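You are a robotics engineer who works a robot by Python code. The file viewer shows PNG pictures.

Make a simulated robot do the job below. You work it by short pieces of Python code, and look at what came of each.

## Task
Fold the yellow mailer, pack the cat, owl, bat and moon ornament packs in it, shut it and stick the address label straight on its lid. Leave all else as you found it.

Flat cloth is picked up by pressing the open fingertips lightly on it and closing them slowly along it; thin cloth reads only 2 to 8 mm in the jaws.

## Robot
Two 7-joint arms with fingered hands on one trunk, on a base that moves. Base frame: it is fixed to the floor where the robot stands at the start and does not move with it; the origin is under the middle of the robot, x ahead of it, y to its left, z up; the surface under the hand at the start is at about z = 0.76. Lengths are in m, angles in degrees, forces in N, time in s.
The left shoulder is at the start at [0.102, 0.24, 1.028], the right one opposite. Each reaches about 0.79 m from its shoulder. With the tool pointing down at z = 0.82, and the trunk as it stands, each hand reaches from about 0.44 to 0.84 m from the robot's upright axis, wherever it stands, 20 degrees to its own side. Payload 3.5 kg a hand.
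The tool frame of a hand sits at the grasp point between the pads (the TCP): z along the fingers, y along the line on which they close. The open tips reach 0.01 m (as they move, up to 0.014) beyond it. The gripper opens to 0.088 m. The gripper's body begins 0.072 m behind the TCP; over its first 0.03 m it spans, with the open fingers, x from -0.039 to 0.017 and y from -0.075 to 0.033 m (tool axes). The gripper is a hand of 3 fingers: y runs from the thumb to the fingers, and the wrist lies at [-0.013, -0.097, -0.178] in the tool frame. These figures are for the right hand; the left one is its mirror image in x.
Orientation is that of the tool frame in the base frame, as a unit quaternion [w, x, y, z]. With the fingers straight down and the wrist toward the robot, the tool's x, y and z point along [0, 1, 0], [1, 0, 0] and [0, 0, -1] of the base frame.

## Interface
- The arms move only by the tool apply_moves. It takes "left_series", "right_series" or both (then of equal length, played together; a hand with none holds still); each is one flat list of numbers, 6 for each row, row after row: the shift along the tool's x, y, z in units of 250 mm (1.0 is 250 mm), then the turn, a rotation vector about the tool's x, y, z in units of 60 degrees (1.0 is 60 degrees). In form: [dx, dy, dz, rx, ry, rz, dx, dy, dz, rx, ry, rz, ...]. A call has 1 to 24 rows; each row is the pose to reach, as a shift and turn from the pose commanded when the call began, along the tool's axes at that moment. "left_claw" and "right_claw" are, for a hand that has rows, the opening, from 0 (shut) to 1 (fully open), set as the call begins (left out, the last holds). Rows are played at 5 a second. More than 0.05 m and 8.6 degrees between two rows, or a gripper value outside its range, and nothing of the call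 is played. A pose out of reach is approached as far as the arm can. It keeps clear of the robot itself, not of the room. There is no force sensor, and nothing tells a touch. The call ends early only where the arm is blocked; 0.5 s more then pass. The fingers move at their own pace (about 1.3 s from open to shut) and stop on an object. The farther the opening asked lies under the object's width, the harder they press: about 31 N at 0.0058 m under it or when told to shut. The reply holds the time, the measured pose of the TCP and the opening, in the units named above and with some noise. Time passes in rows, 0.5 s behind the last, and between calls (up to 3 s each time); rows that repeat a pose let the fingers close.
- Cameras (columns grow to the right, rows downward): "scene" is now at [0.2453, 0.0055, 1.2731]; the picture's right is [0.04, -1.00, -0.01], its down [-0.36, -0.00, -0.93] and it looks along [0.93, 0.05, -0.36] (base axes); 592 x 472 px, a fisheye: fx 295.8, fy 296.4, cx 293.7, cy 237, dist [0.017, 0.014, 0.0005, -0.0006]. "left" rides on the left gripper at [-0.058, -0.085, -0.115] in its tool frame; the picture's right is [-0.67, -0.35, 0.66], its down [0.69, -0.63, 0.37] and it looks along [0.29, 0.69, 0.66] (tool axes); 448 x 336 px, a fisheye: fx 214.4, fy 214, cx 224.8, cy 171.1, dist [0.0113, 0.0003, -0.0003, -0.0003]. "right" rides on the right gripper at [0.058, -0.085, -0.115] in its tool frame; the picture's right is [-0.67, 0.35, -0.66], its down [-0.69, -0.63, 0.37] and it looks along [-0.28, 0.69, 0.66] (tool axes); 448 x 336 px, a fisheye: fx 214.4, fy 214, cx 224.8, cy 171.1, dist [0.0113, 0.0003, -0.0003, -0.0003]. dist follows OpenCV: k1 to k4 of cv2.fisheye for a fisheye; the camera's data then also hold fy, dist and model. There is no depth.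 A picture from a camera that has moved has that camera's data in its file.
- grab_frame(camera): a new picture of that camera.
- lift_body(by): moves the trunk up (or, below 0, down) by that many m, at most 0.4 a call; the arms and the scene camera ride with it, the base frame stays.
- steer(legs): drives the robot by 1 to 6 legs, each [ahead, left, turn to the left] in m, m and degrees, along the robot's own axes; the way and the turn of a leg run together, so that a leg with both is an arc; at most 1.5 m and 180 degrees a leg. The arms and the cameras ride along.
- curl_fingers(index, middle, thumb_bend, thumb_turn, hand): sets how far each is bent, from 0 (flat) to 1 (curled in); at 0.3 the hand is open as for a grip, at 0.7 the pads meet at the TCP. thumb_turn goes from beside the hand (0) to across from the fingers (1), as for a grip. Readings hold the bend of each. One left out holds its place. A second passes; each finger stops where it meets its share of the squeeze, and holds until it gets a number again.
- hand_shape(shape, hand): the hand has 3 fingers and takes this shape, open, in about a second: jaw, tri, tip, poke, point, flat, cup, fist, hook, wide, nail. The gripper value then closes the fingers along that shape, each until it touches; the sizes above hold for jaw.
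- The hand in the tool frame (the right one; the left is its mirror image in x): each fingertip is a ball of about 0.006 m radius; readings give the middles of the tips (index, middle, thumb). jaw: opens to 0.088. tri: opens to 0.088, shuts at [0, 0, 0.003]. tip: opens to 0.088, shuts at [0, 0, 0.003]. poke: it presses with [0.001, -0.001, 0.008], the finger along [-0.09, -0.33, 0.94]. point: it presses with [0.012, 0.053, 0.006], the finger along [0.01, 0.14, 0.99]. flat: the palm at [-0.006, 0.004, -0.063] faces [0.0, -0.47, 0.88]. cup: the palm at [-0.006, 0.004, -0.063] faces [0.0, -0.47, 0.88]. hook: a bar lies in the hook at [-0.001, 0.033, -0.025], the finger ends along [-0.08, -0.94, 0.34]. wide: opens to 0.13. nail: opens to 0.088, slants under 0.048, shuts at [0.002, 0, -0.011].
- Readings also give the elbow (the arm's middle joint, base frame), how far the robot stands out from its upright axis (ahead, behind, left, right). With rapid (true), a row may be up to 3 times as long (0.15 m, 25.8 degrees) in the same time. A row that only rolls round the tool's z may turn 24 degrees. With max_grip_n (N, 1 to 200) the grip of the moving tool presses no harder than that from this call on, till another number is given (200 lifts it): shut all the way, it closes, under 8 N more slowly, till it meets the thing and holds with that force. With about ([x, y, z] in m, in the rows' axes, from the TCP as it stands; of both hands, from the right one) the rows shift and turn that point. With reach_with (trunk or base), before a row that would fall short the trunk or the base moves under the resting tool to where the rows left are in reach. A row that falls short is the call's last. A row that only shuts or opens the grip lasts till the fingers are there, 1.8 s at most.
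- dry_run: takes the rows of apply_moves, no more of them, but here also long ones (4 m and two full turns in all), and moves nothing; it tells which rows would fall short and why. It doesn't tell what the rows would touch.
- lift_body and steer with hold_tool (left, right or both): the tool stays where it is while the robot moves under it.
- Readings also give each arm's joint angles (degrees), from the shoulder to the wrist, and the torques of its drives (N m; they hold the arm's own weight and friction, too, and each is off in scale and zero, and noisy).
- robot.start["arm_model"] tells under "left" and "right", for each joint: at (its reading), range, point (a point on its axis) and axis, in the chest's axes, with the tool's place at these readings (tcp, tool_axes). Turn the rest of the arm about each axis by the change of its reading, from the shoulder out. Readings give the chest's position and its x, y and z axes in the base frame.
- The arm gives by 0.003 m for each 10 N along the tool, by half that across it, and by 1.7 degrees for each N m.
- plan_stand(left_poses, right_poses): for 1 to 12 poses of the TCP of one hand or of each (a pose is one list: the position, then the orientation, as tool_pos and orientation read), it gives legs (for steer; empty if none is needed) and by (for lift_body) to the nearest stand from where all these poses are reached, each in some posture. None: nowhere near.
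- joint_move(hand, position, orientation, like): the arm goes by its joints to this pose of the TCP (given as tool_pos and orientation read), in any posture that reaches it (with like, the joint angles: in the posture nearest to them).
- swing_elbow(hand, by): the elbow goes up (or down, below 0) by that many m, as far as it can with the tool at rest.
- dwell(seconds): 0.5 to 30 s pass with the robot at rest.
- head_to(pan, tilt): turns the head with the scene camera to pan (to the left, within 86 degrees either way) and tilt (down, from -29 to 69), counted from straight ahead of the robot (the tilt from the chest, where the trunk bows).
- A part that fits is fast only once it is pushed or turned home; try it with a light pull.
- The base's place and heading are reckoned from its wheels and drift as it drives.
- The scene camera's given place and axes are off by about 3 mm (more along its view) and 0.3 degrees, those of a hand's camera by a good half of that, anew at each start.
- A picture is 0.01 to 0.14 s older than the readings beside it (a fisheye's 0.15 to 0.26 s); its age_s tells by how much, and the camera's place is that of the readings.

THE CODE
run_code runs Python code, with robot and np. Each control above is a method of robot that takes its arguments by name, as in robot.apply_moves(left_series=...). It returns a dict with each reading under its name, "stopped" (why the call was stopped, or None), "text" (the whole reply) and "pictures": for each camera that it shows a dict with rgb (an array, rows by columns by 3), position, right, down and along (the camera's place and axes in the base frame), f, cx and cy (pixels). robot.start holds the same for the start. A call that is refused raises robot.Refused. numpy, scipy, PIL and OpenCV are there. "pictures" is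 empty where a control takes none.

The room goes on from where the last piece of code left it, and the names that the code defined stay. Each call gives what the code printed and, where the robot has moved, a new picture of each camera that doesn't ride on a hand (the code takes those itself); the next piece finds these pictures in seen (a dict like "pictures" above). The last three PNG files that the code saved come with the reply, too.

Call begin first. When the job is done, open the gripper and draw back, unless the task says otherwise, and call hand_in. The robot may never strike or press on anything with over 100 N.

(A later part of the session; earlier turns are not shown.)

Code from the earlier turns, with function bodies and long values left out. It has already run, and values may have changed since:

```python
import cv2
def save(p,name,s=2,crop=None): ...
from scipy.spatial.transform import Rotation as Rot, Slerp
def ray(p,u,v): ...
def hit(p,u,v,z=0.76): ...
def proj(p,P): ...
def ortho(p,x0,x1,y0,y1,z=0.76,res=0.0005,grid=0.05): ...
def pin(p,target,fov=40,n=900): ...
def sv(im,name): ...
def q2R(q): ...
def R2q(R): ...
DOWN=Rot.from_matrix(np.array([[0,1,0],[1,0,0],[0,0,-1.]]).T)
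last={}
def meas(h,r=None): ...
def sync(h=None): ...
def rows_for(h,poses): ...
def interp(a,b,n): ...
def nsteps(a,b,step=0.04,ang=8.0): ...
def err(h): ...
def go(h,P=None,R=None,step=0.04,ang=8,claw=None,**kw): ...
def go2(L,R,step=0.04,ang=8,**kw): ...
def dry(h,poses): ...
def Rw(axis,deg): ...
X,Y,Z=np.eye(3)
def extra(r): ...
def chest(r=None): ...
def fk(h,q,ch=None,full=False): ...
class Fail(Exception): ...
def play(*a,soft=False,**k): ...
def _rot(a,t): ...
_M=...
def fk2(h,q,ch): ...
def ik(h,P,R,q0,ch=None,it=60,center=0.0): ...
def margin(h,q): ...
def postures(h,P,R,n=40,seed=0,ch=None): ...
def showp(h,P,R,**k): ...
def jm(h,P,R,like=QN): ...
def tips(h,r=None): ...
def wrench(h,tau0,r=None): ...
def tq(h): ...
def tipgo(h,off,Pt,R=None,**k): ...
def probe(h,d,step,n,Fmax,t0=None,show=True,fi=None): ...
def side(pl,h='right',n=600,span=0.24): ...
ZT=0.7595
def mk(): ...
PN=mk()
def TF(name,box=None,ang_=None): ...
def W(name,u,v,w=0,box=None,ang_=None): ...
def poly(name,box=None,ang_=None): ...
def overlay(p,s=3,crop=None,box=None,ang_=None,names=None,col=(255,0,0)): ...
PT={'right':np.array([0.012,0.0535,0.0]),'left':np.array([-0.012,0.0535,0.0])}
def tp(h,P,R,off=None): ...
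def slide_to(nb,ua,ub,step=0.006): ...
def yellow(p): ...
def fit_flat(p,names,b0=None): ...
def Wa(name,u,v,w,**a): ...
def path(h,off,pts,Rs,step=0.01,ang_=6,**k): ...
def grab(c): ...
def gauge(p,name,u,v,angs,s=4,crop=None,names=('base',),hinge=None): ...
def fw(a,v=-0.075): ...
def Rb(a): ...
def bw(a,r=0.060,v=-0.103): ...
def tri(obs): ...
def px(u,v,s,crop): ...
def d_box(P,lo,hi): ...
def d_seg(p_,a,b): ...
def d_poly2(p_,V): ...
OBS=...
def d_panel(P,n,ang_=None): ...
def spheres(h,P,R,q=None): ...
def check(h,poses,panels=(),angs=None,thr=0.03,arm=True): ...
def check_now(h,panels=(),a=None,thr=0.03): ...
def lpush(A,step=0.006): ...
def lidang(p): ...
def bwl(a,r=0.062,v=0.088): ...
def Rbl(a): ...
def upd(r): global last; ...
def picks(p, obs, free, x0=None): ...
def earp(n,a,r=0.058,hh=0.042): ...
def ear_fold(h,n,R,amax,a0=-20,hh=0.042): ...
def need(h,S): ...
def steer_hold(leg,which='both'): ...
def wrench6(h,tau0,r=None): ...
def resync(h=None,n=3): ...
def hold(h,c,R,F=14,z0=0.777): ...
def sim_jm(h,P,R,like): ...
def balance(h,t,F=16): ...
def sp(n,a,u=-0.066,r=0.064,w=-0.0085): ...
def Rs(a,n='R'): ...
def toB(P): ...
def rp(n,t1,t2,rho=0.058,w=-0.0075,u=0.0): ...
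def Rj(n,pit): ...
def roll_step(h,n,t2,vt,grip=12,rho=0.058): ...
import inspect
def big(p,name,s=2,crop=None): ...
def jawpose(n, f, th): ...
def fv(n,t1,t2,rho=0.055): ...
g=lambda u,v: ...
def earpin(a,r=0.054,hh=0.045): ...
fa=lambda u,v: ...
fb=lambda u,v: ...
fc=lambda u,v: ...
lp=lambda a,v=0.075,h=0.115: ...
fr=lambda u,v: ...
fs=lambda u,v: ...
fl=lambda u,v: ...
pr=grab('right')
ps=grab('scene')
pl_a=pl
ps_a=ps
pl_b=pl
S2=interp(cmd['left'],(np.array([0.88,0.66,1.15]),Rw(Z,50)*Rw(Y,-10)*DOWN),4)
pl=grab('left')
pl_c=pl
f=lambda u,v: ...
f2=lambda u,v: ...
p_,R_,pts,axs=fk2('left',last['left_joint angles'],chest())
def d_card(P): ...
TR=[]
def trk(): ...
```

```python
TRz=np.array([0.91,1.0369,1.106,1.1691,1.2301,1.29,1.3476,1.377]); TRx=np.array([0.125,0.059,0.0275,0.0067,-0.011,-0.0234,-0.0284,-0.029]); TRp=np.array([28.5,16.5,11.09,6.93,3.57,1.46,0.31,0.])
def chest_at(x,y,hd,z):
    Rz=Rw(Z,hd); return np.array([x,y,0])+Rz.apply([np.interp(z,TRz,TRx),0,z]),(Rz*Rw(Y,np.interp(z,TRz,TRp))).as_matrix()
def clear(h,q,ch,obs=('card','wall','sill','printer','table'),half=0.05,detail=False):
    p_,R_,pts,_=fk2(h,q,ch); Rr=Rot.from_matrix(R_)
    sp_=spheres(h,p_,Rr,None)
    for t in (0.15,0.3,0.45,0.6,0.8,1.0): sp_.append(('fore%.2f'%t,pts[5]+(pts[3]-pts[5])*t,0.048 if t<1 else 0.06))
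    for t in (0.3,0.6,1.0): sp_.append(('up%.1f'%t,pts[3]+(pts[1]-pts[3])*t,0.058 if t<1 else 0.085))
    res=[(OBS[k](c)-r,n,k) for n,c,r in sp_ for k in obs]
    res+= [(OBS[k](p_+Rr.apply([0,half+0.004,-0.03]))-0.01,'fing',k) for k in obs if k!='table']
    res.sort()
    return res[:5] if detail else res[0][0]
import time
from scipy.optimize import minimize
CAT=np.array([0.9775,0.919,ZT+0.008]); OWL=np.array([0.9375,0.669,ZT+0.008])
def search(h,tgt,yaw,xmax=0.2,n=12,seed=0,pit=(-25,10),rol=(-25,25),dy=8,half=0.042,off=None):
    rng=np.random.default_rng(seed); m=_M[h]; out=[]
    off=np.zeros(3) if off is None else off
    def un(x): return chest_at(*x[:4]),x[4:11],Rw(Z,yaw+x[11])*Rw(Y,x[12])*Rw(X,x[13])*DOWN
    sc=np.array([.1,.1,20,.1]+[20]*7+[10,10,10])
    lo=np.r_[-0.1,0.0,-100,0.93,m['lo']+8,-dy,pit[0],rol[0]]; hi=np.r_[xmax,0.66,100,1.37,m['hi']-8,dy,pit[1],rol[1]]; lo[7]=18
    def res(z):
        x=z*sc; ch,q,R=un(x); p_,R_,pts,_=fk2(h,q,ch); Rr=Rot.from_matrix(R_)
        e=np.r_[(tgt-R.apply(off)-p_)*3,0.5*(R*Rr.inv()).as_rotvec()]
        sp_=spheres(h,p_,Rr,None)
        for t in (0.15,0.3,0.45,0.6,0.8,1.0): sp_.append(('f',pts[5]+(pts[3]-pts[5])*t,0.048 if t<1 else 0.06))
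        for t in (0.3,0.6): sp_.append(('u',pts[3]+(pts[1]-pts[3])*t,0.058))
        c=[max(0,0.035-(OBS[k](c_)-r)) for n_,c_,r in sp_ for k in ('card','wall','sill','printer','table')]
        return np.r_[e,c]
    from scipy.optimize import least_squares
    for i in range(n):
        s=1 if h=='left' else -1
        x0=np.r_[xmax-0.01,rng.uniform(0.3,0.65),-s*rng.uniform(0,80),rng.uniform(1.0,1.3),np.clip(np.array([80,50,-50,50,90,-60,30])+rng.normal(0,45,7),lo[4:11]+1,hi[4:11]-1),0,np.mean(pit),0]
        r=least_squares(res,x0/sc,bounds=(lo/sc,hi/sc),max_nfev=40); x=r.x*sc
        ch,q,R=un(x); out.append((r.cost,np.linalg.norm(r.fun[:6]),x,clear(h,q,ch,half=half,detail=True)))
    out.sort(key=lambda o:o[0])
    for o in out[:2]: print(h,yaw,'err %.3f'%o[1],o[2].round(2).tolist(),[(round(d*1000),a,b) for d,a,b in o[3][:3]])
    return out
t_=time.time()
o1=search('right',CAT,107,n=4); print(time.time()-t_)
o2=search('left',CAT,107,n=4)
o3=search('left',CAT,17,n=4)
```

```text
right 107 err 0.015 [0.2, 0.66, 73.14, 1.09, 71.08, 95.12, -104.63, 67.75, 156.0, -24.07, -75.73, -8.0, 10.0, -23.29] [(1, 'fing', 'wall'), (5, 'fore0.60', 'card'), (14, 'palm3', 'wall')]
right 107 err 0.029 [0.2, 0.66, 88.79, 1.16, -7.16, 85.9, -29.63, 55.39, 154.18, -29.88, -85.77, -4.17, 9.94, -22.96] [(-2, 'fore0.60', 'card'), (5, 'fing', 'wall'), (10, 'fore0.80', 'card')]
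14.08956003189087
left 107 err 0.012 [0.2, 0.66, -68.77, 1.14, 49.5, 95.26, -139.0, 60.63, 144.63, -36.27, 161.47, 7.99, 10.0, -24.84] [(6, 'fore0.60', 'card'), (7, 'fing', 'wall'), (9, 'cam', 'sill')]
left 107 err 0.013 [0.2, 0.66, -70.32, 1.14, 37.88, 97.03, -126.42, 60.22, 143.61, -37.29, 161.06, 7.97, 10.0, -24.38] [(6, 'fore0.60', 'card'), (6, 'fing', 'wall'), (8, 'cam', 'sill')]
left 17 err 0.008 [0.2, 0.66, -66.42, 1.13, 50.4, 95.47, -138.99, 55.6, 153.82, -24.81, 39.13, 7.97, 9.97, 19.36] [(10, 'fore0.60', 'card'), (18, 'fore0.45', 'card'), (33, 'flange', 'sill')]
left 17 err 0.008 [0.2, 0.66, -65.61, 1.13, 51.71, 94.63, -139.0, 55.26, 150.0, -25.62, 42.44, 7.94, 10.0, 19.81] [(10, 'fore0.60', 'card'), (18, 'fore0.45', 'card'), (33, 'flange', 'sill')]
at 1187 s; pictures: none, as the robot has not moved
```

```python
go('right',[0.58,-0.05,1.18],Rw(Z,75)*DOWN,verbose=False)
upd(robot.head_to(pan=0,tilt=69))
pr=grab('right'); ps=grab('scene'); save(pr,'a.png',2); save(ps,'b.png',2)
sv(ortho(pl_a,-0.15,0.6,-0.15,0.65,z=0.25,res=0.001,grid=0.05),'c.png')
```

```text
EXTRA {'right hand out of reach, approached as far as the arm can': 'row 7 (row 7: joint 5 at its end (1 is at the shoulder); short by 0.011 m and 5.0 degrees)'}
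STOPPED None
right at [ 0.5897 -0.0429  1.1751] err mm [ 9.7  7.1 -4.9] ang [ 0.1  0.1 -5.3] gap 0.0821
Traceback (most recent call last):
  File "code180", line 1, in <module>
    go('right',[0.58,-0.05,1.18],Rw(Z,75)*DOWN,verbose=False)
    ~~^^^^^^^^^^^^^^^^^^^^^^^^^^^^^^^^^^^^^^^^^^^^^^^^^^^^^^^
  File "code3", line 58, in go
    return play(L=S,lc=claw,**kw) if h=='left' else play(R=S,rc=claw,**kw)
                                                    ~~~~^^^^^^^^^^^^^^^^^^
  File "code17", line 5, in play
    if not ok and not soft: raise Fail('move failed')
                            ^^^^^^^^^^^^^^^^^^^^^^^^^
Fail: move failed
at 1191 s; pictures: scene
```

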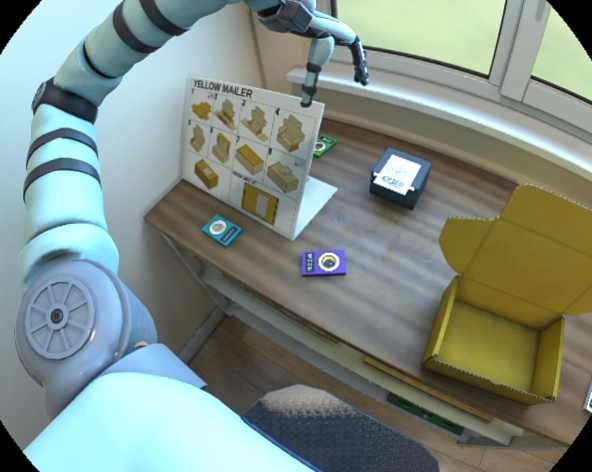

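```python
upd(robot.head_to(pan=0,tilt=69))
pr=grab('right'); ps=grab('scene'); save(pr,'a.png',2); save(ps,'b.png',2)
sv(ortho(pl_a,-0.15,0.6,-0.15,0.65,z=0.25,res=0.001,grid=0.05),'c.png')
```

```text
at 1195 s; pictures: scene, a.png, b.png, c.png
```

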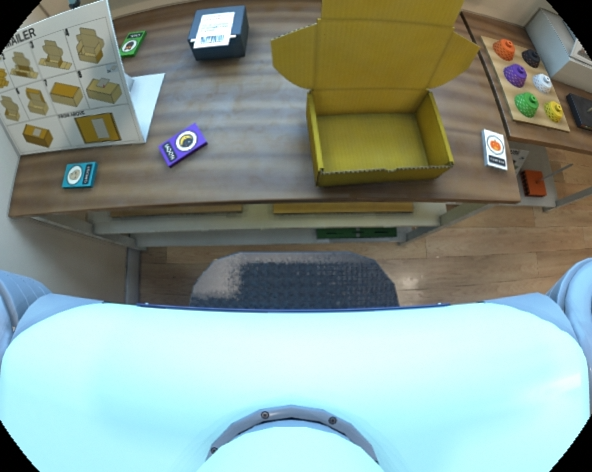

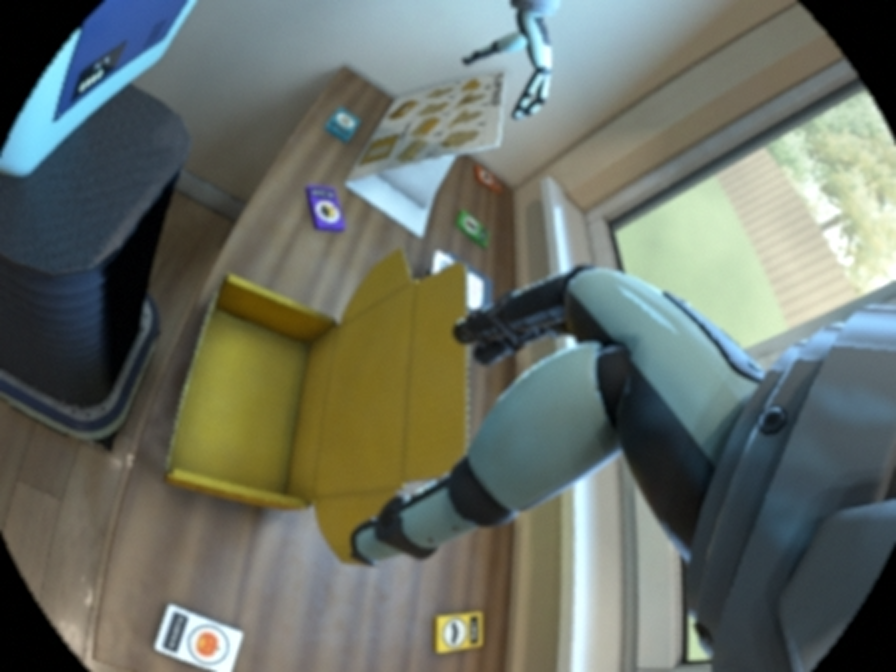

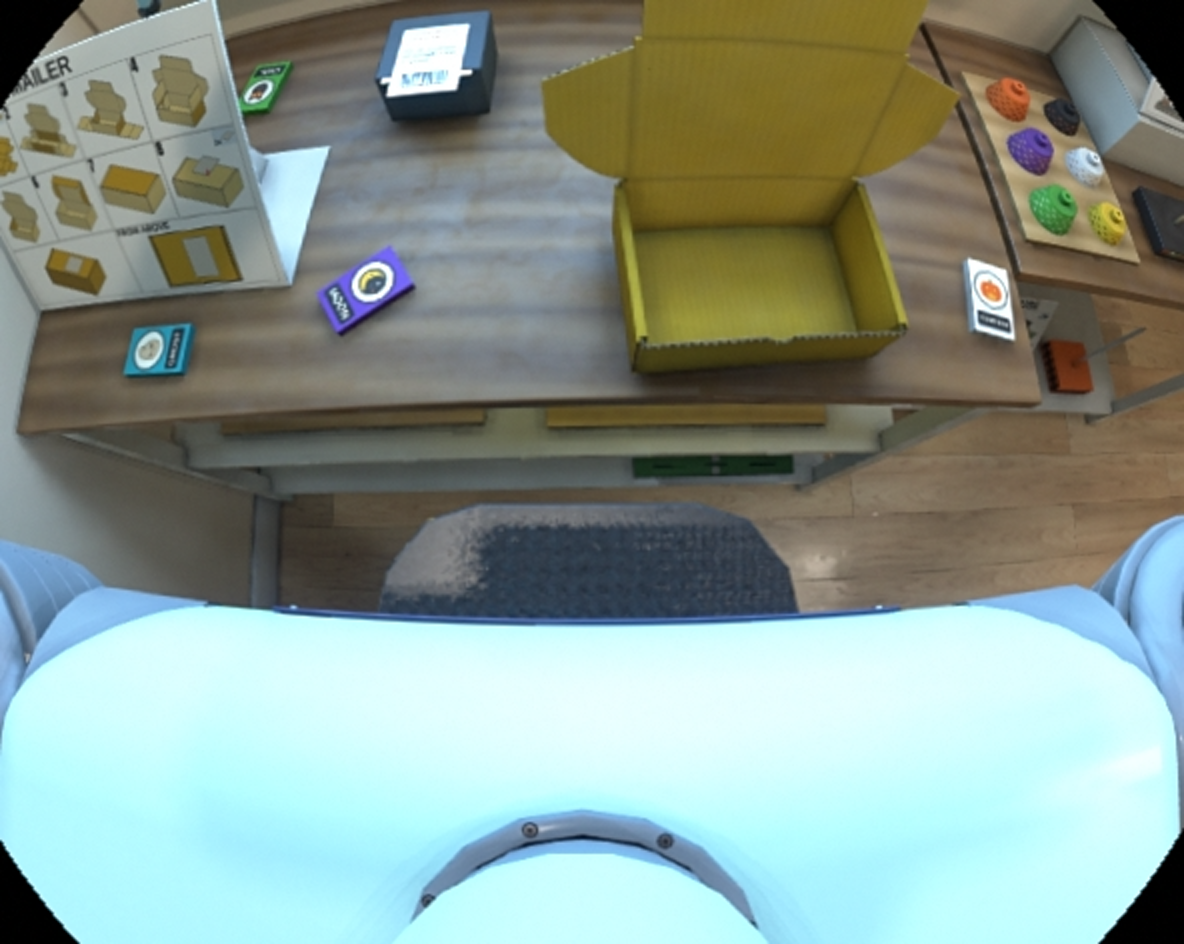

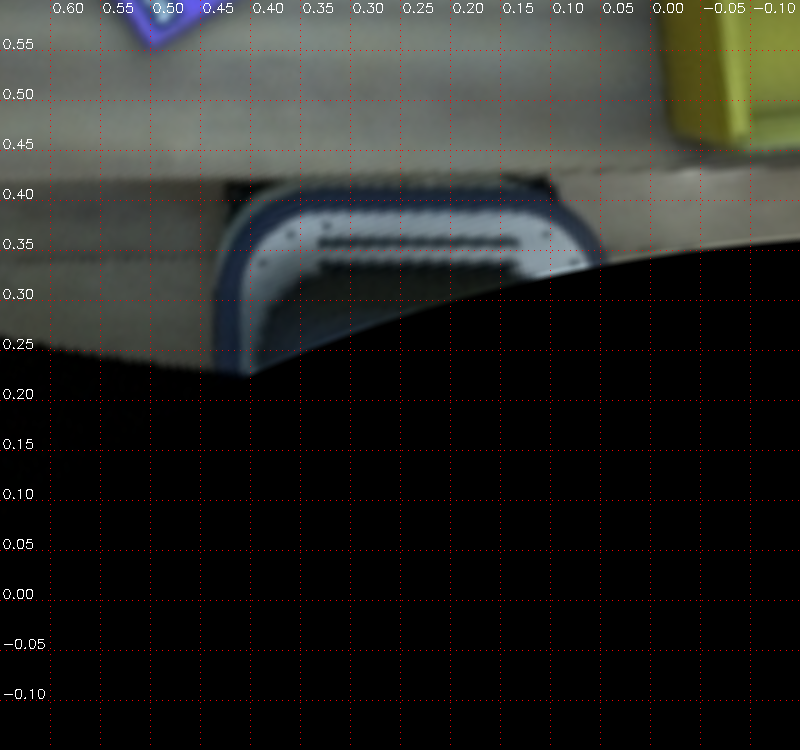

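```python
print('right leg foot',hit(ps,*f2(806,489),0.0).round(3),' left leg foot',hit(ps_a,*f2(445,722),0).round(3),hit(ps,*f2(275,500),0).round(3))
print('upper shelf left corner',tri([(ps,*f2(186,467)),(ps_a,*f2(417,662))]))
for z in (0.1,0.15,0.2,0.25): print('lower shelf edge if z',z,hit(ps,*f2(560,487),z).round(3))
for z in (0.45,0.5,0.55): print('upper shelf edge if z',z,hit(ps,*f2(560,458),z).round(3))
print('table edge',hit(ps,*f2(560,401),ZT).round(3))
print('column top front right corner',tri([(ps,*f2(745,517)),(pr,*f2(100,268))]),' front left',tri([(ps,*f2(430,519)),(pr,*f2(182,122))]))
print('caster',hit(pr,*f2(110,447),0.0).round(3)); 
for z in (0.15,0.2,0.25): print('base corner',z,hit(pr,*f2(112,432),z).round(3),hit(pr,*f2(157,325),z).round(3),hit(pr,*f2(0,395),z).round(3))
print(last['robot x, y, heading'],last['stands out'])
```

```text
right leg foot [ 0.513 -0.261  0.   ]  left leg foot [0.493 0.946 0.   ] [0.485 0.978 0.   ]
upper shelf left corner (array([0.47744713, 0.8818003 , 0.47352146]), [array([-0.1, -0.5]), array([-0.2,  0.4])])
lower shelf edge if z 0.1 [0.503 0.29  0.1  ]
lower shelf edge if z 0.15 [0.496 0.288 0.15 ]
lower shelf edge if z 0.2 [0.488 0.285 0.2  ]
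lower shelf edge if z 0.25 [0.48  0.283 0.25 ]
upper shelf edge if z 0.45 [0.491 0.274 0.45 ]
upper shelf edge if z 0.5 [0.481 0.271 0.5  ]
upper shelf edge if z 0.55 [0.471 0.269 0.55 ]
table edge [0.48  0.259 0.76 ]
column top front right corner (array([0.36790218, 0.11868607, 0.84508001]), [array([-0.7, -1.3]), array([-0.9, -0. ])])  front left (array([0.35362696, 0.33390924, 0.89203521]), [array([2.9, 4.9]), array([ 2.8, -0.1])])
caster [0.386 0.068 0.   ]
base corner 0.15 [0.391 0.084 0.15 ] [0.387 0.399 0.15 ] [0.078 0.037 0.15 ]
base corner 0.2 [0.396 0.076 0.2  ] [0.392 0.377 0.2  ] [0.097 0.03  0.2  ]
base corner 0.25 [0.402 0.068 0.25 ] [0.397 0.355 0.25 ] [0.116 0.024 0.25 ]
[0.1792, 0.2351, 0.0] [0.547, 0.261, 0.551, 0.575]
at 1195 s; pictures: none, as the robot has not moved
```

```python
def dseg(p,a,b):
    p,a,b=map(np.asarray,(p,a,b)); t=np.clip((p-a)@(b-a)/((b-a)@(b-a)),0,1); return np.linalg.norm(p-a-t*(b-a))
def d_card(P):
    sh=0.052*(P[1]-0.54); p=np.array([P[0]-sh,P[2]]); dy=max(0.538-P[1],0)
    a=np.hypot(dseg(p,(0.619,0.76),(0.769,1.026))-0.002,dy)
    b=np.hypot(dseg(p,(0.619,0.762),(0.81,0.762)),dy)
    g=np.hypot(max(d_poly2(p,[(0.62,0.76),(0.745,0.98),(0.80,0.76)]),0),min(abs(P[1]-0.624),abs(P[1]-0.875)))
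    return min(a,b,g)
OBS['card']=d_card
def xlim(hd): a=np.radians(hd); return 0.465-(0.12*abs(np.cos(a))+0.09*abs(np.sin(a))+0.12)
from scipy.optimize import least_squares
def armsph(h,p_,Rr,pts):
    sp_=spheres(h,p_,Rr,None)
    for t in (0.15,0.3,0.45,0.6,0.8,1.0): sp_.append(('fore%.2f'%t,pts[5]+(pts[3]-pts[5])*t,0.048 if t<1 else 0.06))
    for t in (0.2,0.4,0.6): sp_.append(('up%.1f'%t,pts[3]+(pts[1]-pts[3])*t,0.056))
    return sp_
def search(h,tgt,yaw,n=4,seed=0,pit=(-25,10),rol=(-25,25),dy=8,off=None,ys=(0.2,0.68),hds=(30,100),show=2):
    rng=np.random.default_rng(seed); m=_M[h]; out=[]
    off=np.zeros(3) if off is None else off
    def un(x): return chest_at(xlim(x[2])-x[0],*x[1:4]),x[4:11],Rw(Z,yaw+x[11])*Rw(Y,x[12])*Rw(X,x[13])*DOWN
    sc=np.array([.1,.1,20,.1]+[20]*7+[10,10,10])
    lo=np.r_[0,0.0,-120,0.93,m['lo']+8,-dy,pit[0],rol[0]]; hi=np.r_[0.3,0.69,120,1.37,m['hi']-8,dy,pit[1],rol[1]]; lo[7]=20
    def res(z):
        x=z*sc; ch,q,R=un(x); p_,R_,pts,_=fk2(h,q,ch); Rr=Rot.from_matrix(R_)
        e=np.r_[(tgt-R.apply(off)-p_)*5,(R*Rr.inv()).as_rotvec()]
        c=[max(0,0.03-(OBS[k](c_)-r)) for n_,c_,r in armsph(h,p_,Rr,pts) for k in ('card','wall','sill','printer','table')]
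        return np.r_[e,c]
    for i in range(n):
        s=1 if h=='left' else -1
        x0=np.r_[0.005,rng.uniform(*ys),-s*rng.uniform(*hds),rng.uniform(0.97,1.25),np.clip(np.array([60,80,-90,50,120,-40,0])+rng.normal(0,40,7),lo[4:11]+1,hi[4:11]-1),0,np.mean(pit),0]
        r=least_squares(res,x0/sc,bounds=(lo/sc,hi/sc),max_nfev=40); x=r.x*sc
        ch,q,R=un(x); p_,R_,pts,_=fk2(h,q,ch)
        cl=sorted((OBS[k](c_)-r_,n_,k) for n_,c_,r_ in armsph(h,p_,Rot.from_matrix(R_),pts) for k in ('card','wall','sill','printer','table'))
        out.append((r.cost,np.linalg.norm(r.fun[:6]),x,cl[:4],pts))
    out.sort(key=lambda o:o[0])
    for o in out[:show]: print(h,yaw,'err %.3f'%o[1],'bx %.3f'%(xlim(o[2][2])-o[2][0]),o[2][1:].round(2).tolist(),[(round(d*1000),a,b) for d,a,b in o[3]],'elb',o[4][3].round(2),'wr',o[4][5].round(2))
    return out
t_=time.time()
o1=search('right',CAT,107,n=4,ys=(0.5,0.68)); o2=search('right',CAT,107,n=4,ys=(0.1,0.35),seed=1); print(time.time()-t_)
```

```text
right 107 err 0.000 bx 0.246 [0.64, 85.6, 1.15, 53.96, 93.71, -123.47, 68.61, 67.17, 40.69, 0.61, -6.12, -6.05, -22.78] [(30, 'wrist', 'sill'), (30, 'palm3', 'wall'), (30, 'fore0.60', 'card'), (43, 'fore0.45', 'card')] elb [0.79 0.73 1.16] wr [0.94 0.8  0.93]
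right 107 err 0.010 bx 0.223 [0.32, 72.52, 0.93, 76.69, 77.69, -47.42, 51.67, 124.37, -27.83, -51.56, -8.0, -25.0, -25.0] [(1, 'up0.2', 'card'), (15, 'up0.4', 'card'), (22, 'fore1.00', 'printer'), (25, 'cam', 'table')] elb [0.79 0.51 0.89] wr [0.94 0.75 0.88]
right 107 err 0.003 bx 0.255 [0.59, 89.86, 1.06, 102.25, 119.43, -138.98, 82.6, 156.0, -18.01, -82.18, -3.37, 9.99, -24.59] [(15, 'palm3', 'wall'), (21, 'fore0.60', 'card'), (27, 'fore0.80', 'card'), (35, 'fore0.45', 'card')] elb [0.78 0.67 1.13] wr [0.93 0.84 0.95]
right 107 err 0.010 bx 0.223 [0.32, 72.55, 0.93, 76.66, 77.72, -47.39, 51.67, 124.37, -27.83, -51.57, -8.0, -25.0, -25.0] [(1, 'up0.2', 'card'), (15, 'up0.4', 'card'), (22, 'fore1.00', 'printer'), (25, 'cam', 'table')] elb [0.79 0.51 0.89] wr [0.94 0.75 0.88]
32.76191425323486
at 1195 s; pictures: none, as the robot has not moved
```

```python
o3=search('left',CAT,17,n=3,ys=(0.5,0.68),seed=2); o4=search('right',CAT,17,n=3,ys=(0.5,0.68),seed=2)
HK=np.array([0.95,0.948,ZT+0.008])
o5=search('right',HK,90,n=4,off=PT['right'],pit=(-30,15),rol=(-45,45),dy=40,ys=(0.15,0.68),seed=3,show=3)
o6=search('left',HK,90,n=4,off=PT['left'],pit=(-30,15),rol=(-45,45),dy=40,ys=(0.3,0.68),seed=3,show=3)
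```

```text
left 17 err 0.001 bx 0.229 [0.69, -75.97, 1.15, 35.65, 96.75, -138.28, 64.81, -13.99, 13.41, -162.02, 8.0, 9.99, 19.65] [(27, 'fore0.60', 'card'), (34, 'flange', 'sill'), (34, 'fore0.45', 'card'), (35, 'link7', 'sill')] elb [0.77 0.73 1.16] wr [0.94 0.85 0.95]
left 17 err 0.005 bx 0.158 [0.59, -42.85, 1.08, 34.86, 96.95, -71.14, 60.41, 81.0, -23.12, 67.07, -3.75, -5.76, 4.73] [(-34, 'fore0.45', 'card'), (-23, 'fore0.30', 'card'), (9, 'fore0.60', 'card'), (14, 'fore0.15', 'card')] elb [0.63 0.89 1.09] wr [0.87 0.89 0.94]
right 17 err 0.000 bx 0.249 [0.62, 86.92, 1.17, 29.23, 92.16, -78.29, 68.47, 82.61, -15.46, 79.18, 7.94, 5.85, 8.62] [(30, 'fore0.60', 'card'), (30, 'cam', 'wall'), (34, 'fore0.45', 'card'), (38, 'palm3', 'wall')] elb [0.79 0.7  1.16] wr [0.92 0.85 0.95]
right 17 err 0.004 bx 0.255 [0.62, 89.99, 1.11, 37.76, 105.56, -102.01, 91.8, -20.4, -42.5, -149.66, 4.0, -15.28, 21.39] [(5, 'fore0.60', 'card'), (10, 'fore0.45', 'card'), (37, 'fore0.30', 'card'), (37, 'fore0.80', 'card')] elb [0.79 0.72 1.16] wr [0.88 0.8  0.9 ]
right 90 err 0.001 bx 0.230 [0.3, 76.67, 0.93, 71.34, 87.79, -57.77, 66.83, 86.94, -12.17, 23.19, -24.39, -28.46, 6.05] [(25, 'up0.2', 'card'), (28, 'fore1.00', 'printer'), (28, 'fore0.45', 'card'), (30, 'wrist', 'table')] elb [0.79 0.48 0.92] wr [0.9  0.73 0.85]
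right 90 err 0.001 bx 0.255 [0.53, 90.0, 1.1, 33.83, 107.48, -81.1, 83.77, 66.08, 5.43, 38.56, -12.69, -2.49, -10.24] [(23, 'fore0.60', 'card'), (27, 'fore0.45', 'card'), (43, 'fore0.80', 'card'), (45, 'fore0.30', 'card')] elb [0.79 0.65 1.15] wr [0.91 0.8  0.94]
right 90 err 0.002 bx 0.026 [0.69, 84.33, 1.06, 35.01, 90.59, -114.21, 34.34, 75.03, 43.18, 35.2, -21.12, -15.97, -25.41] [(-30, 'fore0.45', 'card'), (-27, 'fore0.30', 'card'), (13, 'fore0.60', 'card'), (16, 'fore0.15', 'card')] elb [0.58 0.78 1.02] wr [0.83 0.79 0.89]
left 90 err 0.000 bx 0.217 [0.69, -68.15, 1.15, 39.46, 101.96, -113.46, 67.49, -71.61, 54.68, -105.09, -22.24, 10.53, 18.84] [(30, 'fore0.45', 'card'), (30, 'cam', 'sill'), (31, 'palm3', 'wall'), (33, 'fore0.60', 'card')] elb [0.75 0.8  1.18] wr [0.94 0.83 0.97]
left 90 err 0.000 bx 0.243 [0.66, -84.1, 1.23, -1.84, 87.0, -111.29, 63.54, -10.38, 19.37, -99.32, -6.38, 8.47, -1.28] [(30, 'palm3', 'wall'), (30, 'cam', 'sill'), (30, 'fore0.45', 'card'), (38, 'fore0.30', 'card')] elb [0.78 0.71 1.19] wr [0.91 0.83 0.96]
left 90 err 0.002 bx 0.255 [0.69, -89.87, 1.18, 9.07, 92.86, -129.56, 81.75, 85.5, 7.08, -160.65, 6.17, 9.14, -18.49] [(19, 'fore0.45', 'card'), (27, 'fore0.60', 'card'), (28, 'fore0.30', 'card'), (36, 'palm3', 'wall')] elb [0.8  0.65 1.17] wr [0.88 0.82 0.95]
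at 1195 s; pictures: none, as the robot has not moved
```

```python
solC=o1[0][2].copy()
r=upd(robot.lift_body(by=0.24)); sync('left'); sync('right')
r=upd(robot.steer(legs=[[-0.36,0.0,0]])); sync('left'); sync('right'); print(r['robot x, y, heading'],r['stopped'])
upd(robot.head_to(pan=86,tilt=45)); ps=grab('scene'); save(ps,'a.png',1.5)
upd(robot.head_to(pan=-86,tilt=45)); ps=grab('scene'); save(ps,'b.png',1.5)
c,C=chest()
for q in ([10,35,0,50,0,0,0],[0,45,0,60,0,0,0],[-10,40,60,70,0,0,0],[0,40,-60,70,0,0,0],[-30,30,0,70,0,0,0],[-40,25,0,80,0,0,0]):
    p_,R_,pts,_=fk2('left',q,chest()); print(q,(p_-c).round(2),'elbow',(pts[3]-c).round(2),'wrist',(pts[5]-c).round(2))
```

```text
[-0.1922, 0.2361, -0.4] None
[10, 35, 0, 50, 0, 0, 0] [ 0.51  0.58 -0.48] elbow [ 0.12  0.41 -0.24] wrist [ 0.35  0.51 -0.37]
[0, 45, 0, 60, 0, 0, 0] [ 0.46  0.65 -0.43] elbow [ 0.07  0.45 -0.21] wrist [ 0.3   0.57 -0.33]
[-10, 40, 60, 70, 0, 0, 0] [ 0.22  0.89 -0.18] elbow [ 0.    0.45 -0.21] wrist [ 0.13  0.71 -0.18]
[0, 40, -60, 70, 0, 0, 0] [ 0.26  0.26 -0.66] elbow [ 0.05  0.41 -0.25] wrist [ 0.18  0.32 -0.49]
[-30, 30, 0, 70, 0, 0, 0] [ 0.18  0.54 -0.61] elbow [-0.09  0.38 -0.23] wrist [ 0.07  0.48 -0.45]
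[-40, 25, 0, 80, 0, 0, 0] [ 0.12  0.48 -0.61] elbow [-0.14  0.35 -0.22] wrist [ 0.02  0.43 -0.44]
at 1209 s; pictures: scene, a.png, b.png
```

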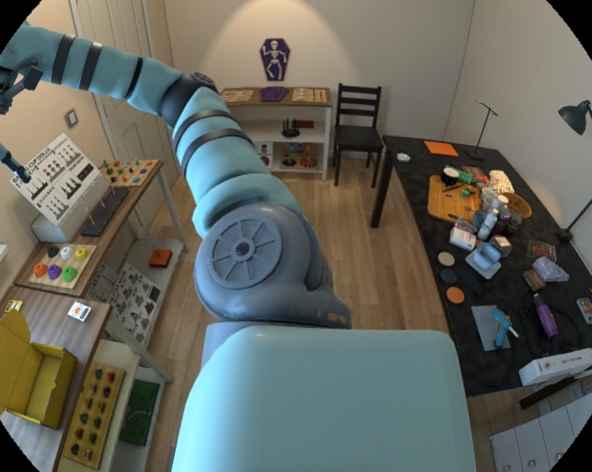

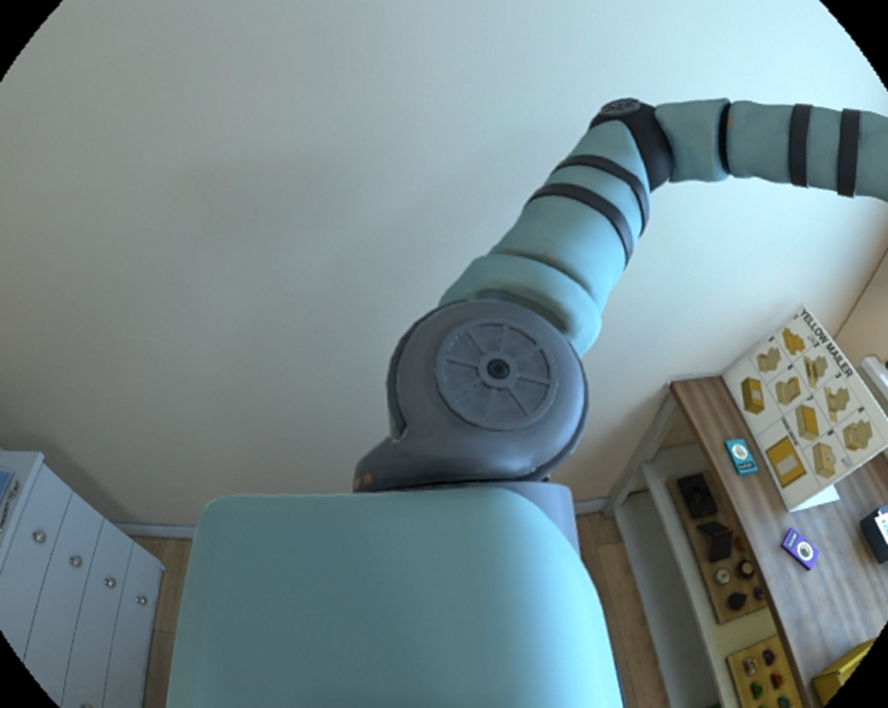

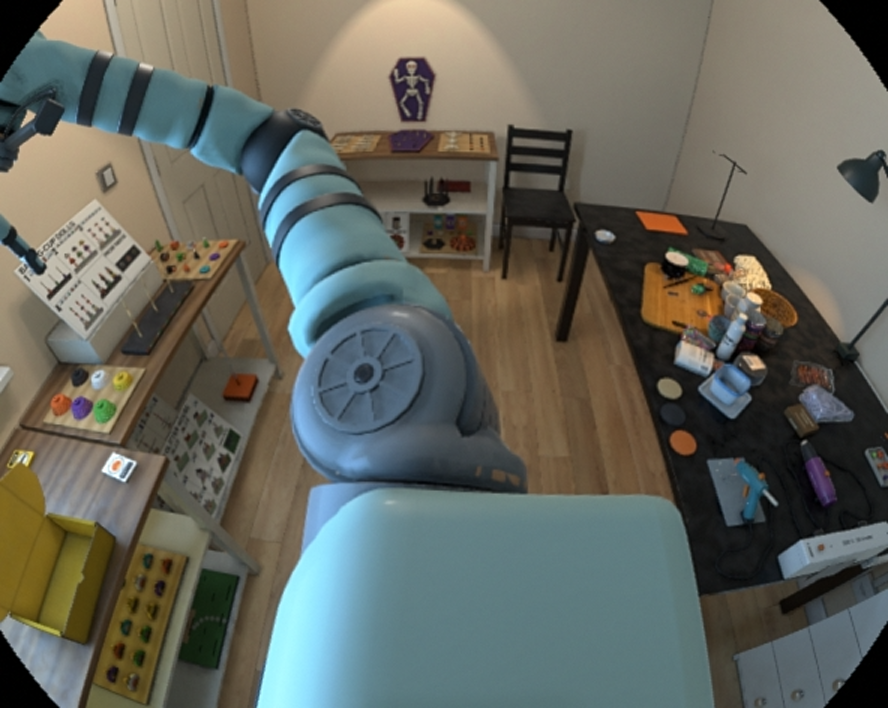

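```python
g=lambda u,v: px(u,v,1.5,(0,0))
print('leg foot',hit(ps,*g(562,340),0).round(3),'leg2',hit(ps,*g(783,610),0).round(3),'chest',hit(ps,*g(735,657),0.0).round(3))
for z in (0.72,0.76): print(z,hit(ps,*g(700,592),z).round(3),hit(ps,*g(577,205),z).round(3),hit(ps,*g(782,560),z+0.05).round(3))
qL=[-40,25,0,80,0,0,0]
p_,R_,pts,_=fk2('left',qL,chest()); print(p_, last['left_joint angles'],meas('left')[0])
```

```text
leg foot [-0.725 -1.566 -0.   ] leg2 [-1.522 -0.099  0.   ] chest [-1.248  0.044  0.   ]
0.72 [-0.704 -0.05   0.72 ] [-0.686 -1.69   0.72 ] [-0.898 -0.081  0.77 ]
0.76 [-0.679 -0.041  0.76 ] [-0.663 -1.603  0.76 ] [-0.862 -0.069  0.81 ]
[-0.09627487  0.71581398  0.74025709] [86.5, 76.0, -55.3, 105.7, 115.8, -90.9, 59.7] [0.2889 0.4574 1.3601]
at 1209 s; pictures: none, as the robot has not moved
```

```python
upd(robot.head_to(pan=0,tilt=40))
RL=Rot.from_matrix(R_); PL=p_.copy()
def simq(h,q1,n=15,ch=None):
    q0=np.array(last[h+'_joint angles']); worst=(9,); ch=ch or chest(); ps_=[]
    for t in np.linspace(0,1,n):
        p_,R_,pts,_=fk2(h,q0+(np.array(q1)-q0)*t,ch); Rr=Rot.from_matrix(R_); ps_.append(p_)
        sp_=armsph(h,p_,Rr,pts)+[('tipF',p_+Rr.apply([0,0.05,0]),0.015),('tipT',p_+Rr.apply([0,-0.05,0]),0.01)]
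        for n_,c,r in sp_:
            for k,f in OBS.items(): worst=min(worst,(f(c)-r,n_,k,round(t,2)))
            for k in PN: worst=min(worst,(d_panel(c,k)-r,n_,k,round(t,2)))
    print('worst',worst,'dev',max(dseg(p,ps_[0],ps_[-1]) for p in ps_).round(3))
simq('left',qL)
qm=(np.array(last['left_joint angles'])+qL)/2; pm,Rm,_,_=fk2('left',qm,chest()); print(qm,pm)
```

```text
worst (np.float64(0.21201995179186978), 'fore1.00', 'wall', np.float64(0.0)) dev 0.238
[ 23.25  50.5  -27.6   92.9   57.9  -45.45  29.85] [0.3487694  0.52163175 1.02602083]
at 1214 s; pictures: scene
```

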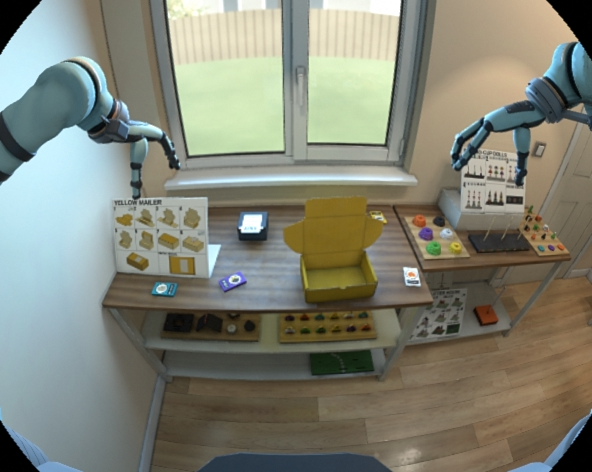

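```python
jm('left',pm,Rot.from_matrix(Rm),qm); jm('left',PL,RL,qL); print(last['stands out'])
r=upd(robot.steer(legs=[[0.17,0,0],[0,0,86]])); sync('left'); sync('right'); print(r['robot x, y, heading'],r['stopped'],last['stands out'])
print(last['right_joint angles'],last['trunk travel left (down, up)'],last['chest position'])
Rg=Rw(Z,107+solC[11])*Rw(Y,solC[12])*Rw(X,solC[13])*DOWN
print(Rg.apply([[0.005,0.035,0.003],[-0.009,0.035,0.003],[0,-0.035,0.001],[-0.013,-0.097,-0.178],[0.058,-0.085,-0.115]]).round(4))
```

```text
left at [0.3482 0.5224 1.0259] err mm [-0.6  0.8 -0.1] ang [-0.1 -0.1  0.1] gap 0.0819
[22.6, 51.0, -27.3, 93.9, 57.4, -45.4, 30.5] [-0.0481, 0.6926, 1.1808]
left at [-0.0962  0.7161  0.7398] err mm [ 0.1  0.3 -0.5] ang [ 0.1 -0.1 -0.2] gap 0.0819
[-40.2, 24.9, 0.2, 80.1, 0.2, 0.3, -0.6] [-0.3664, 0.5922, 1.1312]
[0.449, 0.265, 0.494, 0.558]
[-0.0187, 0.2364, 85.6] None [0.449, 0.265, 0.494, 0.558]
[76.3, 80.5, -35.7, 92.9, 158.7, -111.0, 8.4] [-0.423, 0.031] [-0.0196, 0.2075, 1.3497]
[[-0.01    0.034  -0.001 ]
 [ 0.0027  0.0359  0.0044]
 [ 0.0069 -0.034  -0.0046]
 [-0.0343 -0.123   0.158 ]
 [-0.0786 -0.1102  0.0741]]
at 1226 s; pictures: scene
```

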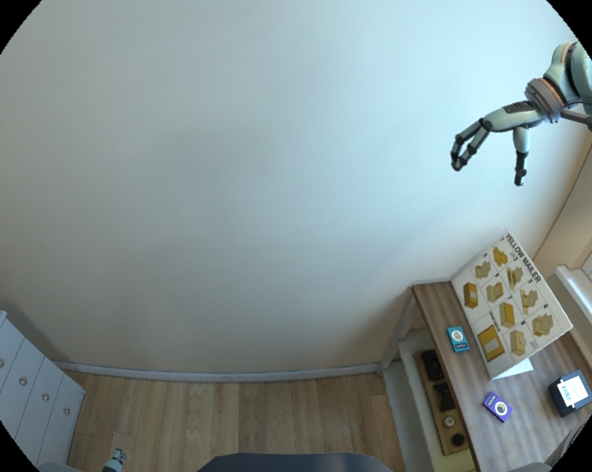

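```python
GC=CAT+Rw(Z,17).apply([-0.010,0,0]); GC[2]=ZT+0.010
Rg=Rw(Z,105)*Rw(Y,-2)*Rw(X,-22)*DOWN
def best_q(h,P,R,ch,q0,obs=('card','wall','sill','printer','table')):
    m=_M[h]
    def res(z):
        q=z*20; p_,R_,pts,_=fk2(h,q,ch); Rr=Rot.from_matrix(R_)
        c=[max(0,0.06-(OBS[k](c_)-r))*0.3 for n_,c_,r in armsph(h,p_,Rr,pts) if n_[:2] in('fo','up') for k in obs]
        return np.r_[(P-p_)*10,2*(R*Rr.inv()).as_rotvec(),c,(q-q0)*2e-5]
    r=least_squares(res,np.clip(q0,m['lo']+6,m['hi']-6)/20,bounds=((m['lo']+5)/20,(m['hi']-5)/20),max_nfev=40); return r.x*20,np.linalg.norm(r.fun[:6])
def rep(h,q,ch=None,obs=('card','wall','sill','printer','table'),n=4):
    ch=ch or chest(); p_,R_,pts,_=fk2(h,q,ch)
    cl=sorted((OBS[k](c_)-r_,n_,k) for n_,c_,r_ in armsph(h,p_,Rot.from_matrix(R_),pts) for k in obs)
    print(np.round(q).tolist(),'elb',pts[3].round(2),[(round(d*1000),a,b) for d,a,b in cl[:n]]); return cl[0][0]
for bx,by,zc in [(0.24,0.64,1.15),(0.24,0.66,1.15),(0.24,0.66,1.18),(0.24,0.67,1.12),(0.23,0.66,1.16)]:
    ch=chest_at(bx,by,86,zc); q,e=best_q('right',GC,Rg,ch,solC[4:11]); print(bx,by,zc,round(e,4),end=' '); rep('right',q,ch)
ch=chest_at(0.24,0.655,86,1.16); qg,e=best_q('right',GC,Rg,ch,solC[4:11]); q=qg
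for dz,zc in [(0.05,1.21),(0.1,1.26),(0.19,1.35),(0.27,1.35),(0.35,1.35)]:
    ch=chest_at(0.24,0.655,86,zc); q,e,_=ik('right',GC+[0,0,dz],Rg,q,ch); print(dz,round(e,4),end=' '); rep('right',q,ch)
q_top=q
```

```text
0.24 0.64 1.15 0.0003 [46.0, 96.0, -112.0, 68.0, 53.0, 36.0, 9.0] elb [0.78 0.72 1.16] [(30, 'palm3', 'wall'), (31, 'fore0.60', 'card'), (33, 'wrist', 'sill'), (40, 'fore0.45', 'card')]
0.24 0.66 1.15 0.0003 [42.0, 97.0, -110.0, 70.0, 54.0, 38.0, 6.0] elb [0.78 0.73 1.17] [(30, 'palm3', 'wall'), (32, 'fore0.60', 'card'), (33, 'wrist', 'sill'), (41, 'fore0.45', 'card')]
0.24 0.66 1.18 0.0003 [36.0, 91.0, -106.0, 63.0, 54.0, 38.0, 7.0] elb [0.78 0.73 1.16] [(30, 'palm3', 'wall'), (31, 'fore0.60', 'card'), (33, 'wrist', 'sill'), (40, 'fore0.45', 'card')]
0.24 0.67 1.12 0.0003 [52.0, 104.0, -118.0, 76.0, 53.0, 40.0, 5.0] elb [0.78 0.74 1.17] [(30, 'palm3', 'wall'), (31, 'fore0.60', 'card'), (33, 'wrist', 'sill'), (40, 'fore0.45', 'card')]
0.23 0.66 1.16 0.0004 [40.0, 94.0, -109.0, 64.0, 52.0, 40.0, 9.0] elb [0.77 0.74 1.16] [(25, 'fore0.60', 'card'), (30, 'palm3', 'wall'), (33, 'wrist', 'sill'), (36, 'fore0.45', 'card')]
0.05 0.0 [41.0, 93.0, -110.0, 65.0, 52.0, 36.0, 10.0] elb [0.78 0.72 1.21] [(30, 'palm3', 'wall'), (53, 'wrist', 'sill'), (56, 'palm2', 'wall'), (57, 'link7', 'sill')]
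0.1 0.0 [42.0, 91.0, -111.0, 63.0, 50.0, 35.0, 13.0] elb [0.78 0.72 1.26] [(30, 'palm3', 'wall'), (56, 'palm2', 'wall'), (81, 'flange', 'sill'), (81, 'palm1', 'sill')]
0.19 0.0 [42.0, 89.0, -113.0, 61.0, 49.0, 34.0, 15.0] elb [0.78 0.71 1.34] [(30, 'palm3', 'wall'), (56, 'palm2', 'wall'), (83, 'flange', 'wall'), (83, 'wrist', 'wall')]
0.27 0.0 [56.0, 102.0, -117.0, 73.0, 32.0, 29.0, 30.0] elb [0.78 0.68 1.41] [(30, 'palm3', 'wall'), (56, 'palm2', 'wall'), (83, 'flange', 'wall'), (83, 'wrist', 'wall')]
0.35 0.0 [70.0, 113.0, -117.0, 79.0, -7.0, 28.0, 64.0] elb [0.77 0.63 1.44] [(30, 'palm3', 'wall'), (56, 'palm2', 'wall'), (83, 'flange', 'wall'), (83, 'wrist', 'wall')]
at 1226 s; pictures: none, as the robot has not moved
```

```python
bx,by,_=last['robot x, y, heading']
Pt=np.array([bx,by,0])+(GC-[0.24,0.655,0])+[-0.03,-0.06,0.35]
qt,e=best_q('right',Pt,Rg,chest(),np.array([55,100,-112,75,45,30,20.]),obs=()); print(Pt,qt.round(),e)
simq('right',qt)
qm=(np.array(last['right_joint angles'])+qt)/2; pm,Rm,_,_=fk2('right',qm,chest()); print(pm)
```

```text
[0.67923695 0.43747628 1.1195    ] [ 43. 123. -98.  94.  18.  25.  42.] 2.598989417166767e-05
worst (np.float64(0.13070190549249894), 'tipF', 'card', np.float64(1.0)) dev 0.177
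[0.57584056 0.68132356 1.23440737]
at 1226 s; pictures: none, as the robot has not moved
```

```python
jm('right',Pt,Rg,qt); print(last['stands out'])
def drive_to(x,y,hd=None,hold_tool=None):
    x0,y0,h0=last['robot x, y, heading']; d=Rw(Z,-h0).apply([x-x0,y-y0,0]); dh=0 if hd is None else hd-h0
    legs=[[float(d[0]),float(d[1]),0]]+([[0,0,float(dh)]] if abs(dh)>0.3 else [])
    kw={'hold_tool':hold_tool} if hold_tool else {}
    r=upd(robot.steer(legs=legs,**kw)); print('base',r['robot x, y, heading'],r['stopped'],extra(r))
    if hold_tool!='left' and hold_tool!='both': sync('left')
    if hold_tool!='right' and hold_tool!='both': sync('right')
drive_to(0.14,0.56)
upd(robot.head_to(pan=-55,tilt=50))
ps=grab('scene'); pr=grab('right'); save(ps,'a.png',2); save(pr,'b.png',2); rep('right',last['right_joint angles']); print(meas('right')[0],meas('left')[0])
```

```text
right at [0.679  0.4384 1.1196] err mm [-0.2  0.9  0.1] ang [0.2 0.  0.2] gap 0.0821
[40.4, 122.9, -96.2, 94.3, 20.2, 25.5, 39.2] [0.4919, 0.1872, 1.4806]
[0.317, 0.265, 0.494, 0.712]
base [0.1393, 0.5635, 86.1] None {}
[40.0, 123.0, -96.0, 94.0, 20.0, 26.0, 39.0] elb [0.65 0.51 1.48] [(143, 'palm3', 'card'), (157, 'palm2', 'card'), (159, 'cam', 'card'), (168, 'palm1', 'card')]
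[0.8333 0.769  1.1202] [-0.3333  0.6906  0.7413]
at 1236 s; pictures: scene, a.png, b.png
```

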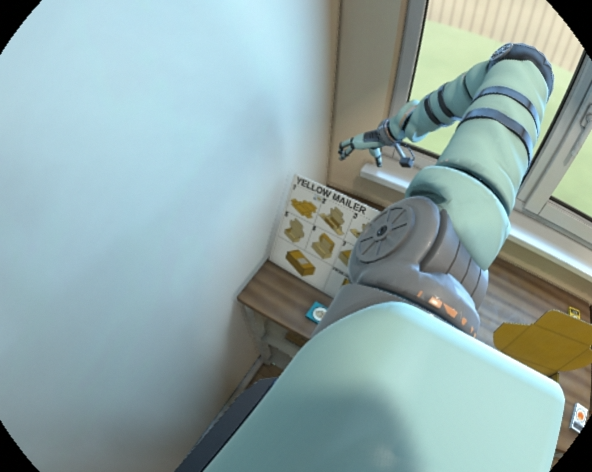

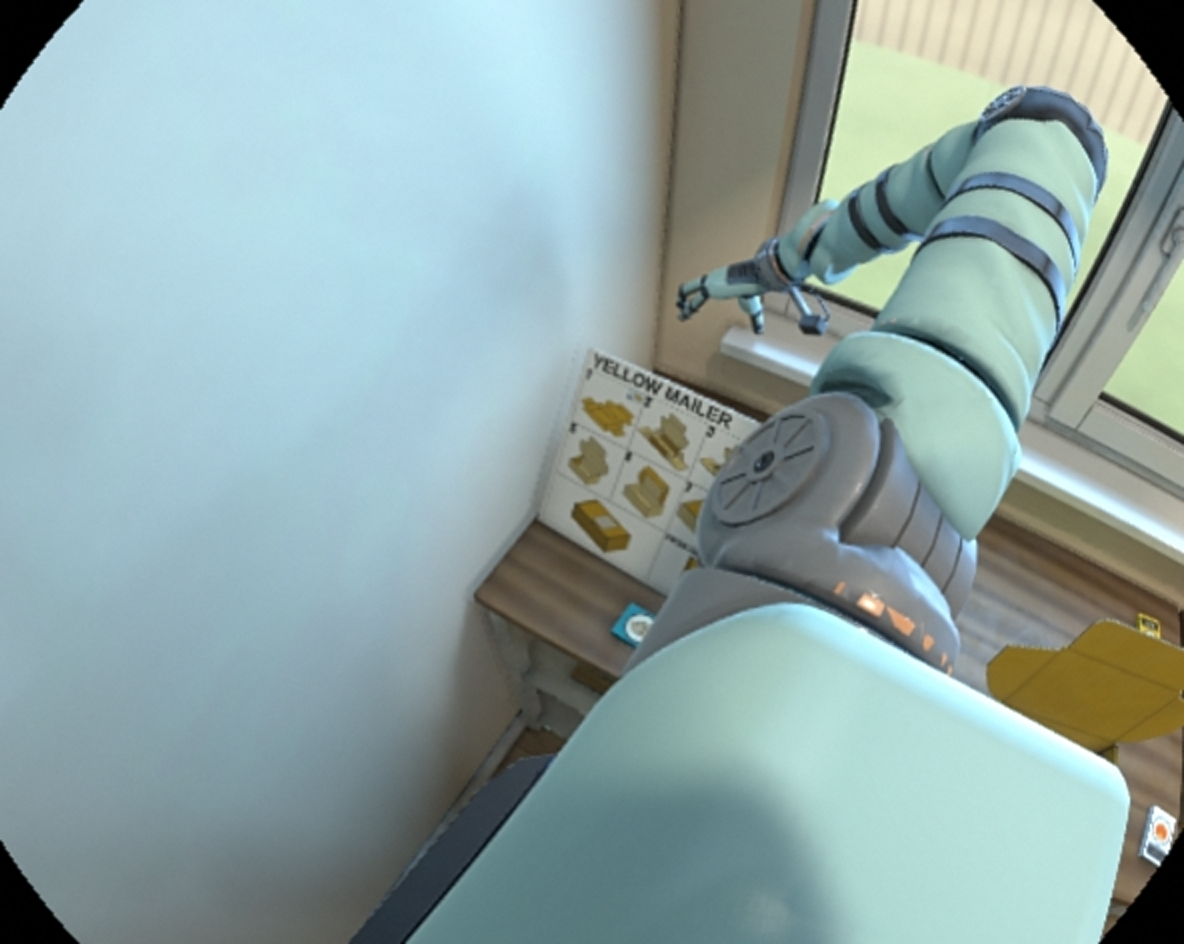

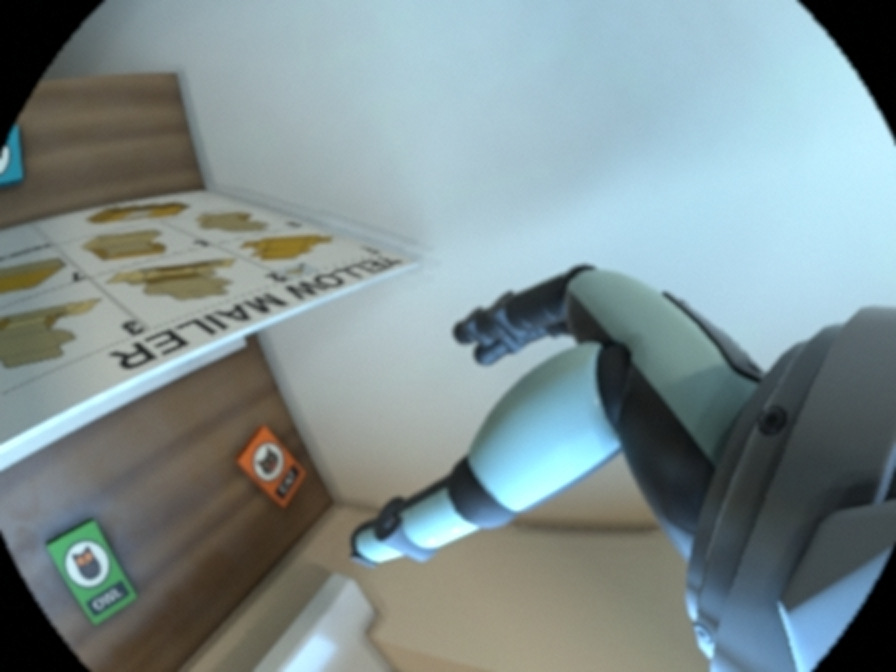

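```python
def packfit(p,c0,yaw0,hue,size=(0.091,0.058),zt=ZT+0.013,show=None):
    # ortho view of the top face; fit a rectangle to the coloured rim
    r=0.085; res=0.0005
    im=ortho(p,c0[0]-r,c0[0]+r,c0[1]-r,c0[1]+r,z=zt,res=res,grid=0)
    hsv=cv2.cvtColor(im,cv2.COLOR_RGB2HSV).astype(float)
    dh=np.abs((hsv[...,0]-hue[0]+90)%180-90); M=((dh<hue[1])&(hsv[...,1]>hue[2])).astype(np.uint8)
    M=cv2.morphologyEx(M,cv2.MORPH_OPEN,np.ones((3,3),np.uint8))
    cs,_=cv2.findContours(M,cv2.RETR_EXTERNAL,cv2.CHAIN_APPROX_NONE); cs=[c for c in cs if cv2.contourArea(c)>150]
    rc=cv2.minAreaRect(np.vstack(cs)); B=cv2.boxPoints(rc)
    Wp=np.c_[c0[0]+r-B[:,1]*res,c0[1]+r-B[:,0]*res]; c=Wp.mean(0)
    e=[Wp[1]-Wp[0],Wp[2]-Wp[1]]; e.sort(key=lambda v:-np.linalg.norm(v)); yaw=np.degrees(np.arctan2(e[0][1],e[0][0])); yaw=(yaw-yaw0+90)%180-90+yaw0
    if show: im=im.copy(); cv2.polylines(im,[B.round().astype(np.int32)],True,(255,0,0),1); sv(cv2.resize(im,None,fx=2,fy=2),show)
    print('pack',c.round(4),round(yaw,1),[round(float(np.linalg.norm(v)),4) for v in e]); return c,yaw
HO=(10,9,130); HG=(65,20,90); HY=(24,8,150); HP=(128,14,110)
packfit(pr,CAT,17,HO,show='a.png'); packfit(pr,OWL,-7,HG,show='b.png')
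print('corner back',hit(pr,*f2(333,502),ZT).round(3),'front left',hit(pr,*f2(177,72),ZT).round(3),hit(ps,*f2(474,595),ZT).round(3),'card foot',hit(pr,*f2(205,190),ZT).round(3),hit(ps,*f2(536,519),ZT).round(3))
print('card top left',tri([(pr,*f2(420,262)),(ps,*f2(586,350))]),'sill',tri([(pr,*f2(333,575)),(ps,*f2(721,343))]))
```

```text
pack [0.9888 0.9053] 13.5 [0.111, 0.0702]
pack [0.9417 0.6576] -8.6 [0.0932, 0.0594]
corner back [1.098 0.97  0.76 ] front left [0.482 0.973 0.76 ] [0.486 0.963 0.76 ] card foot [0.648 0.971 0.76 ] [0.656 0.961 0.76 ]
card top left (array([0.79785474, 0.95004457, 1.024197  ]), [array([-2.4, -0.5]), array([-0.1, -1.3])]) sill (array([1.01530357, 0.80795728, 0.9443625 ]), [array([ 3.1, -0.2]), array([0.6, 1.5])])
at 1236 s; pictures: a.png, b.png
```

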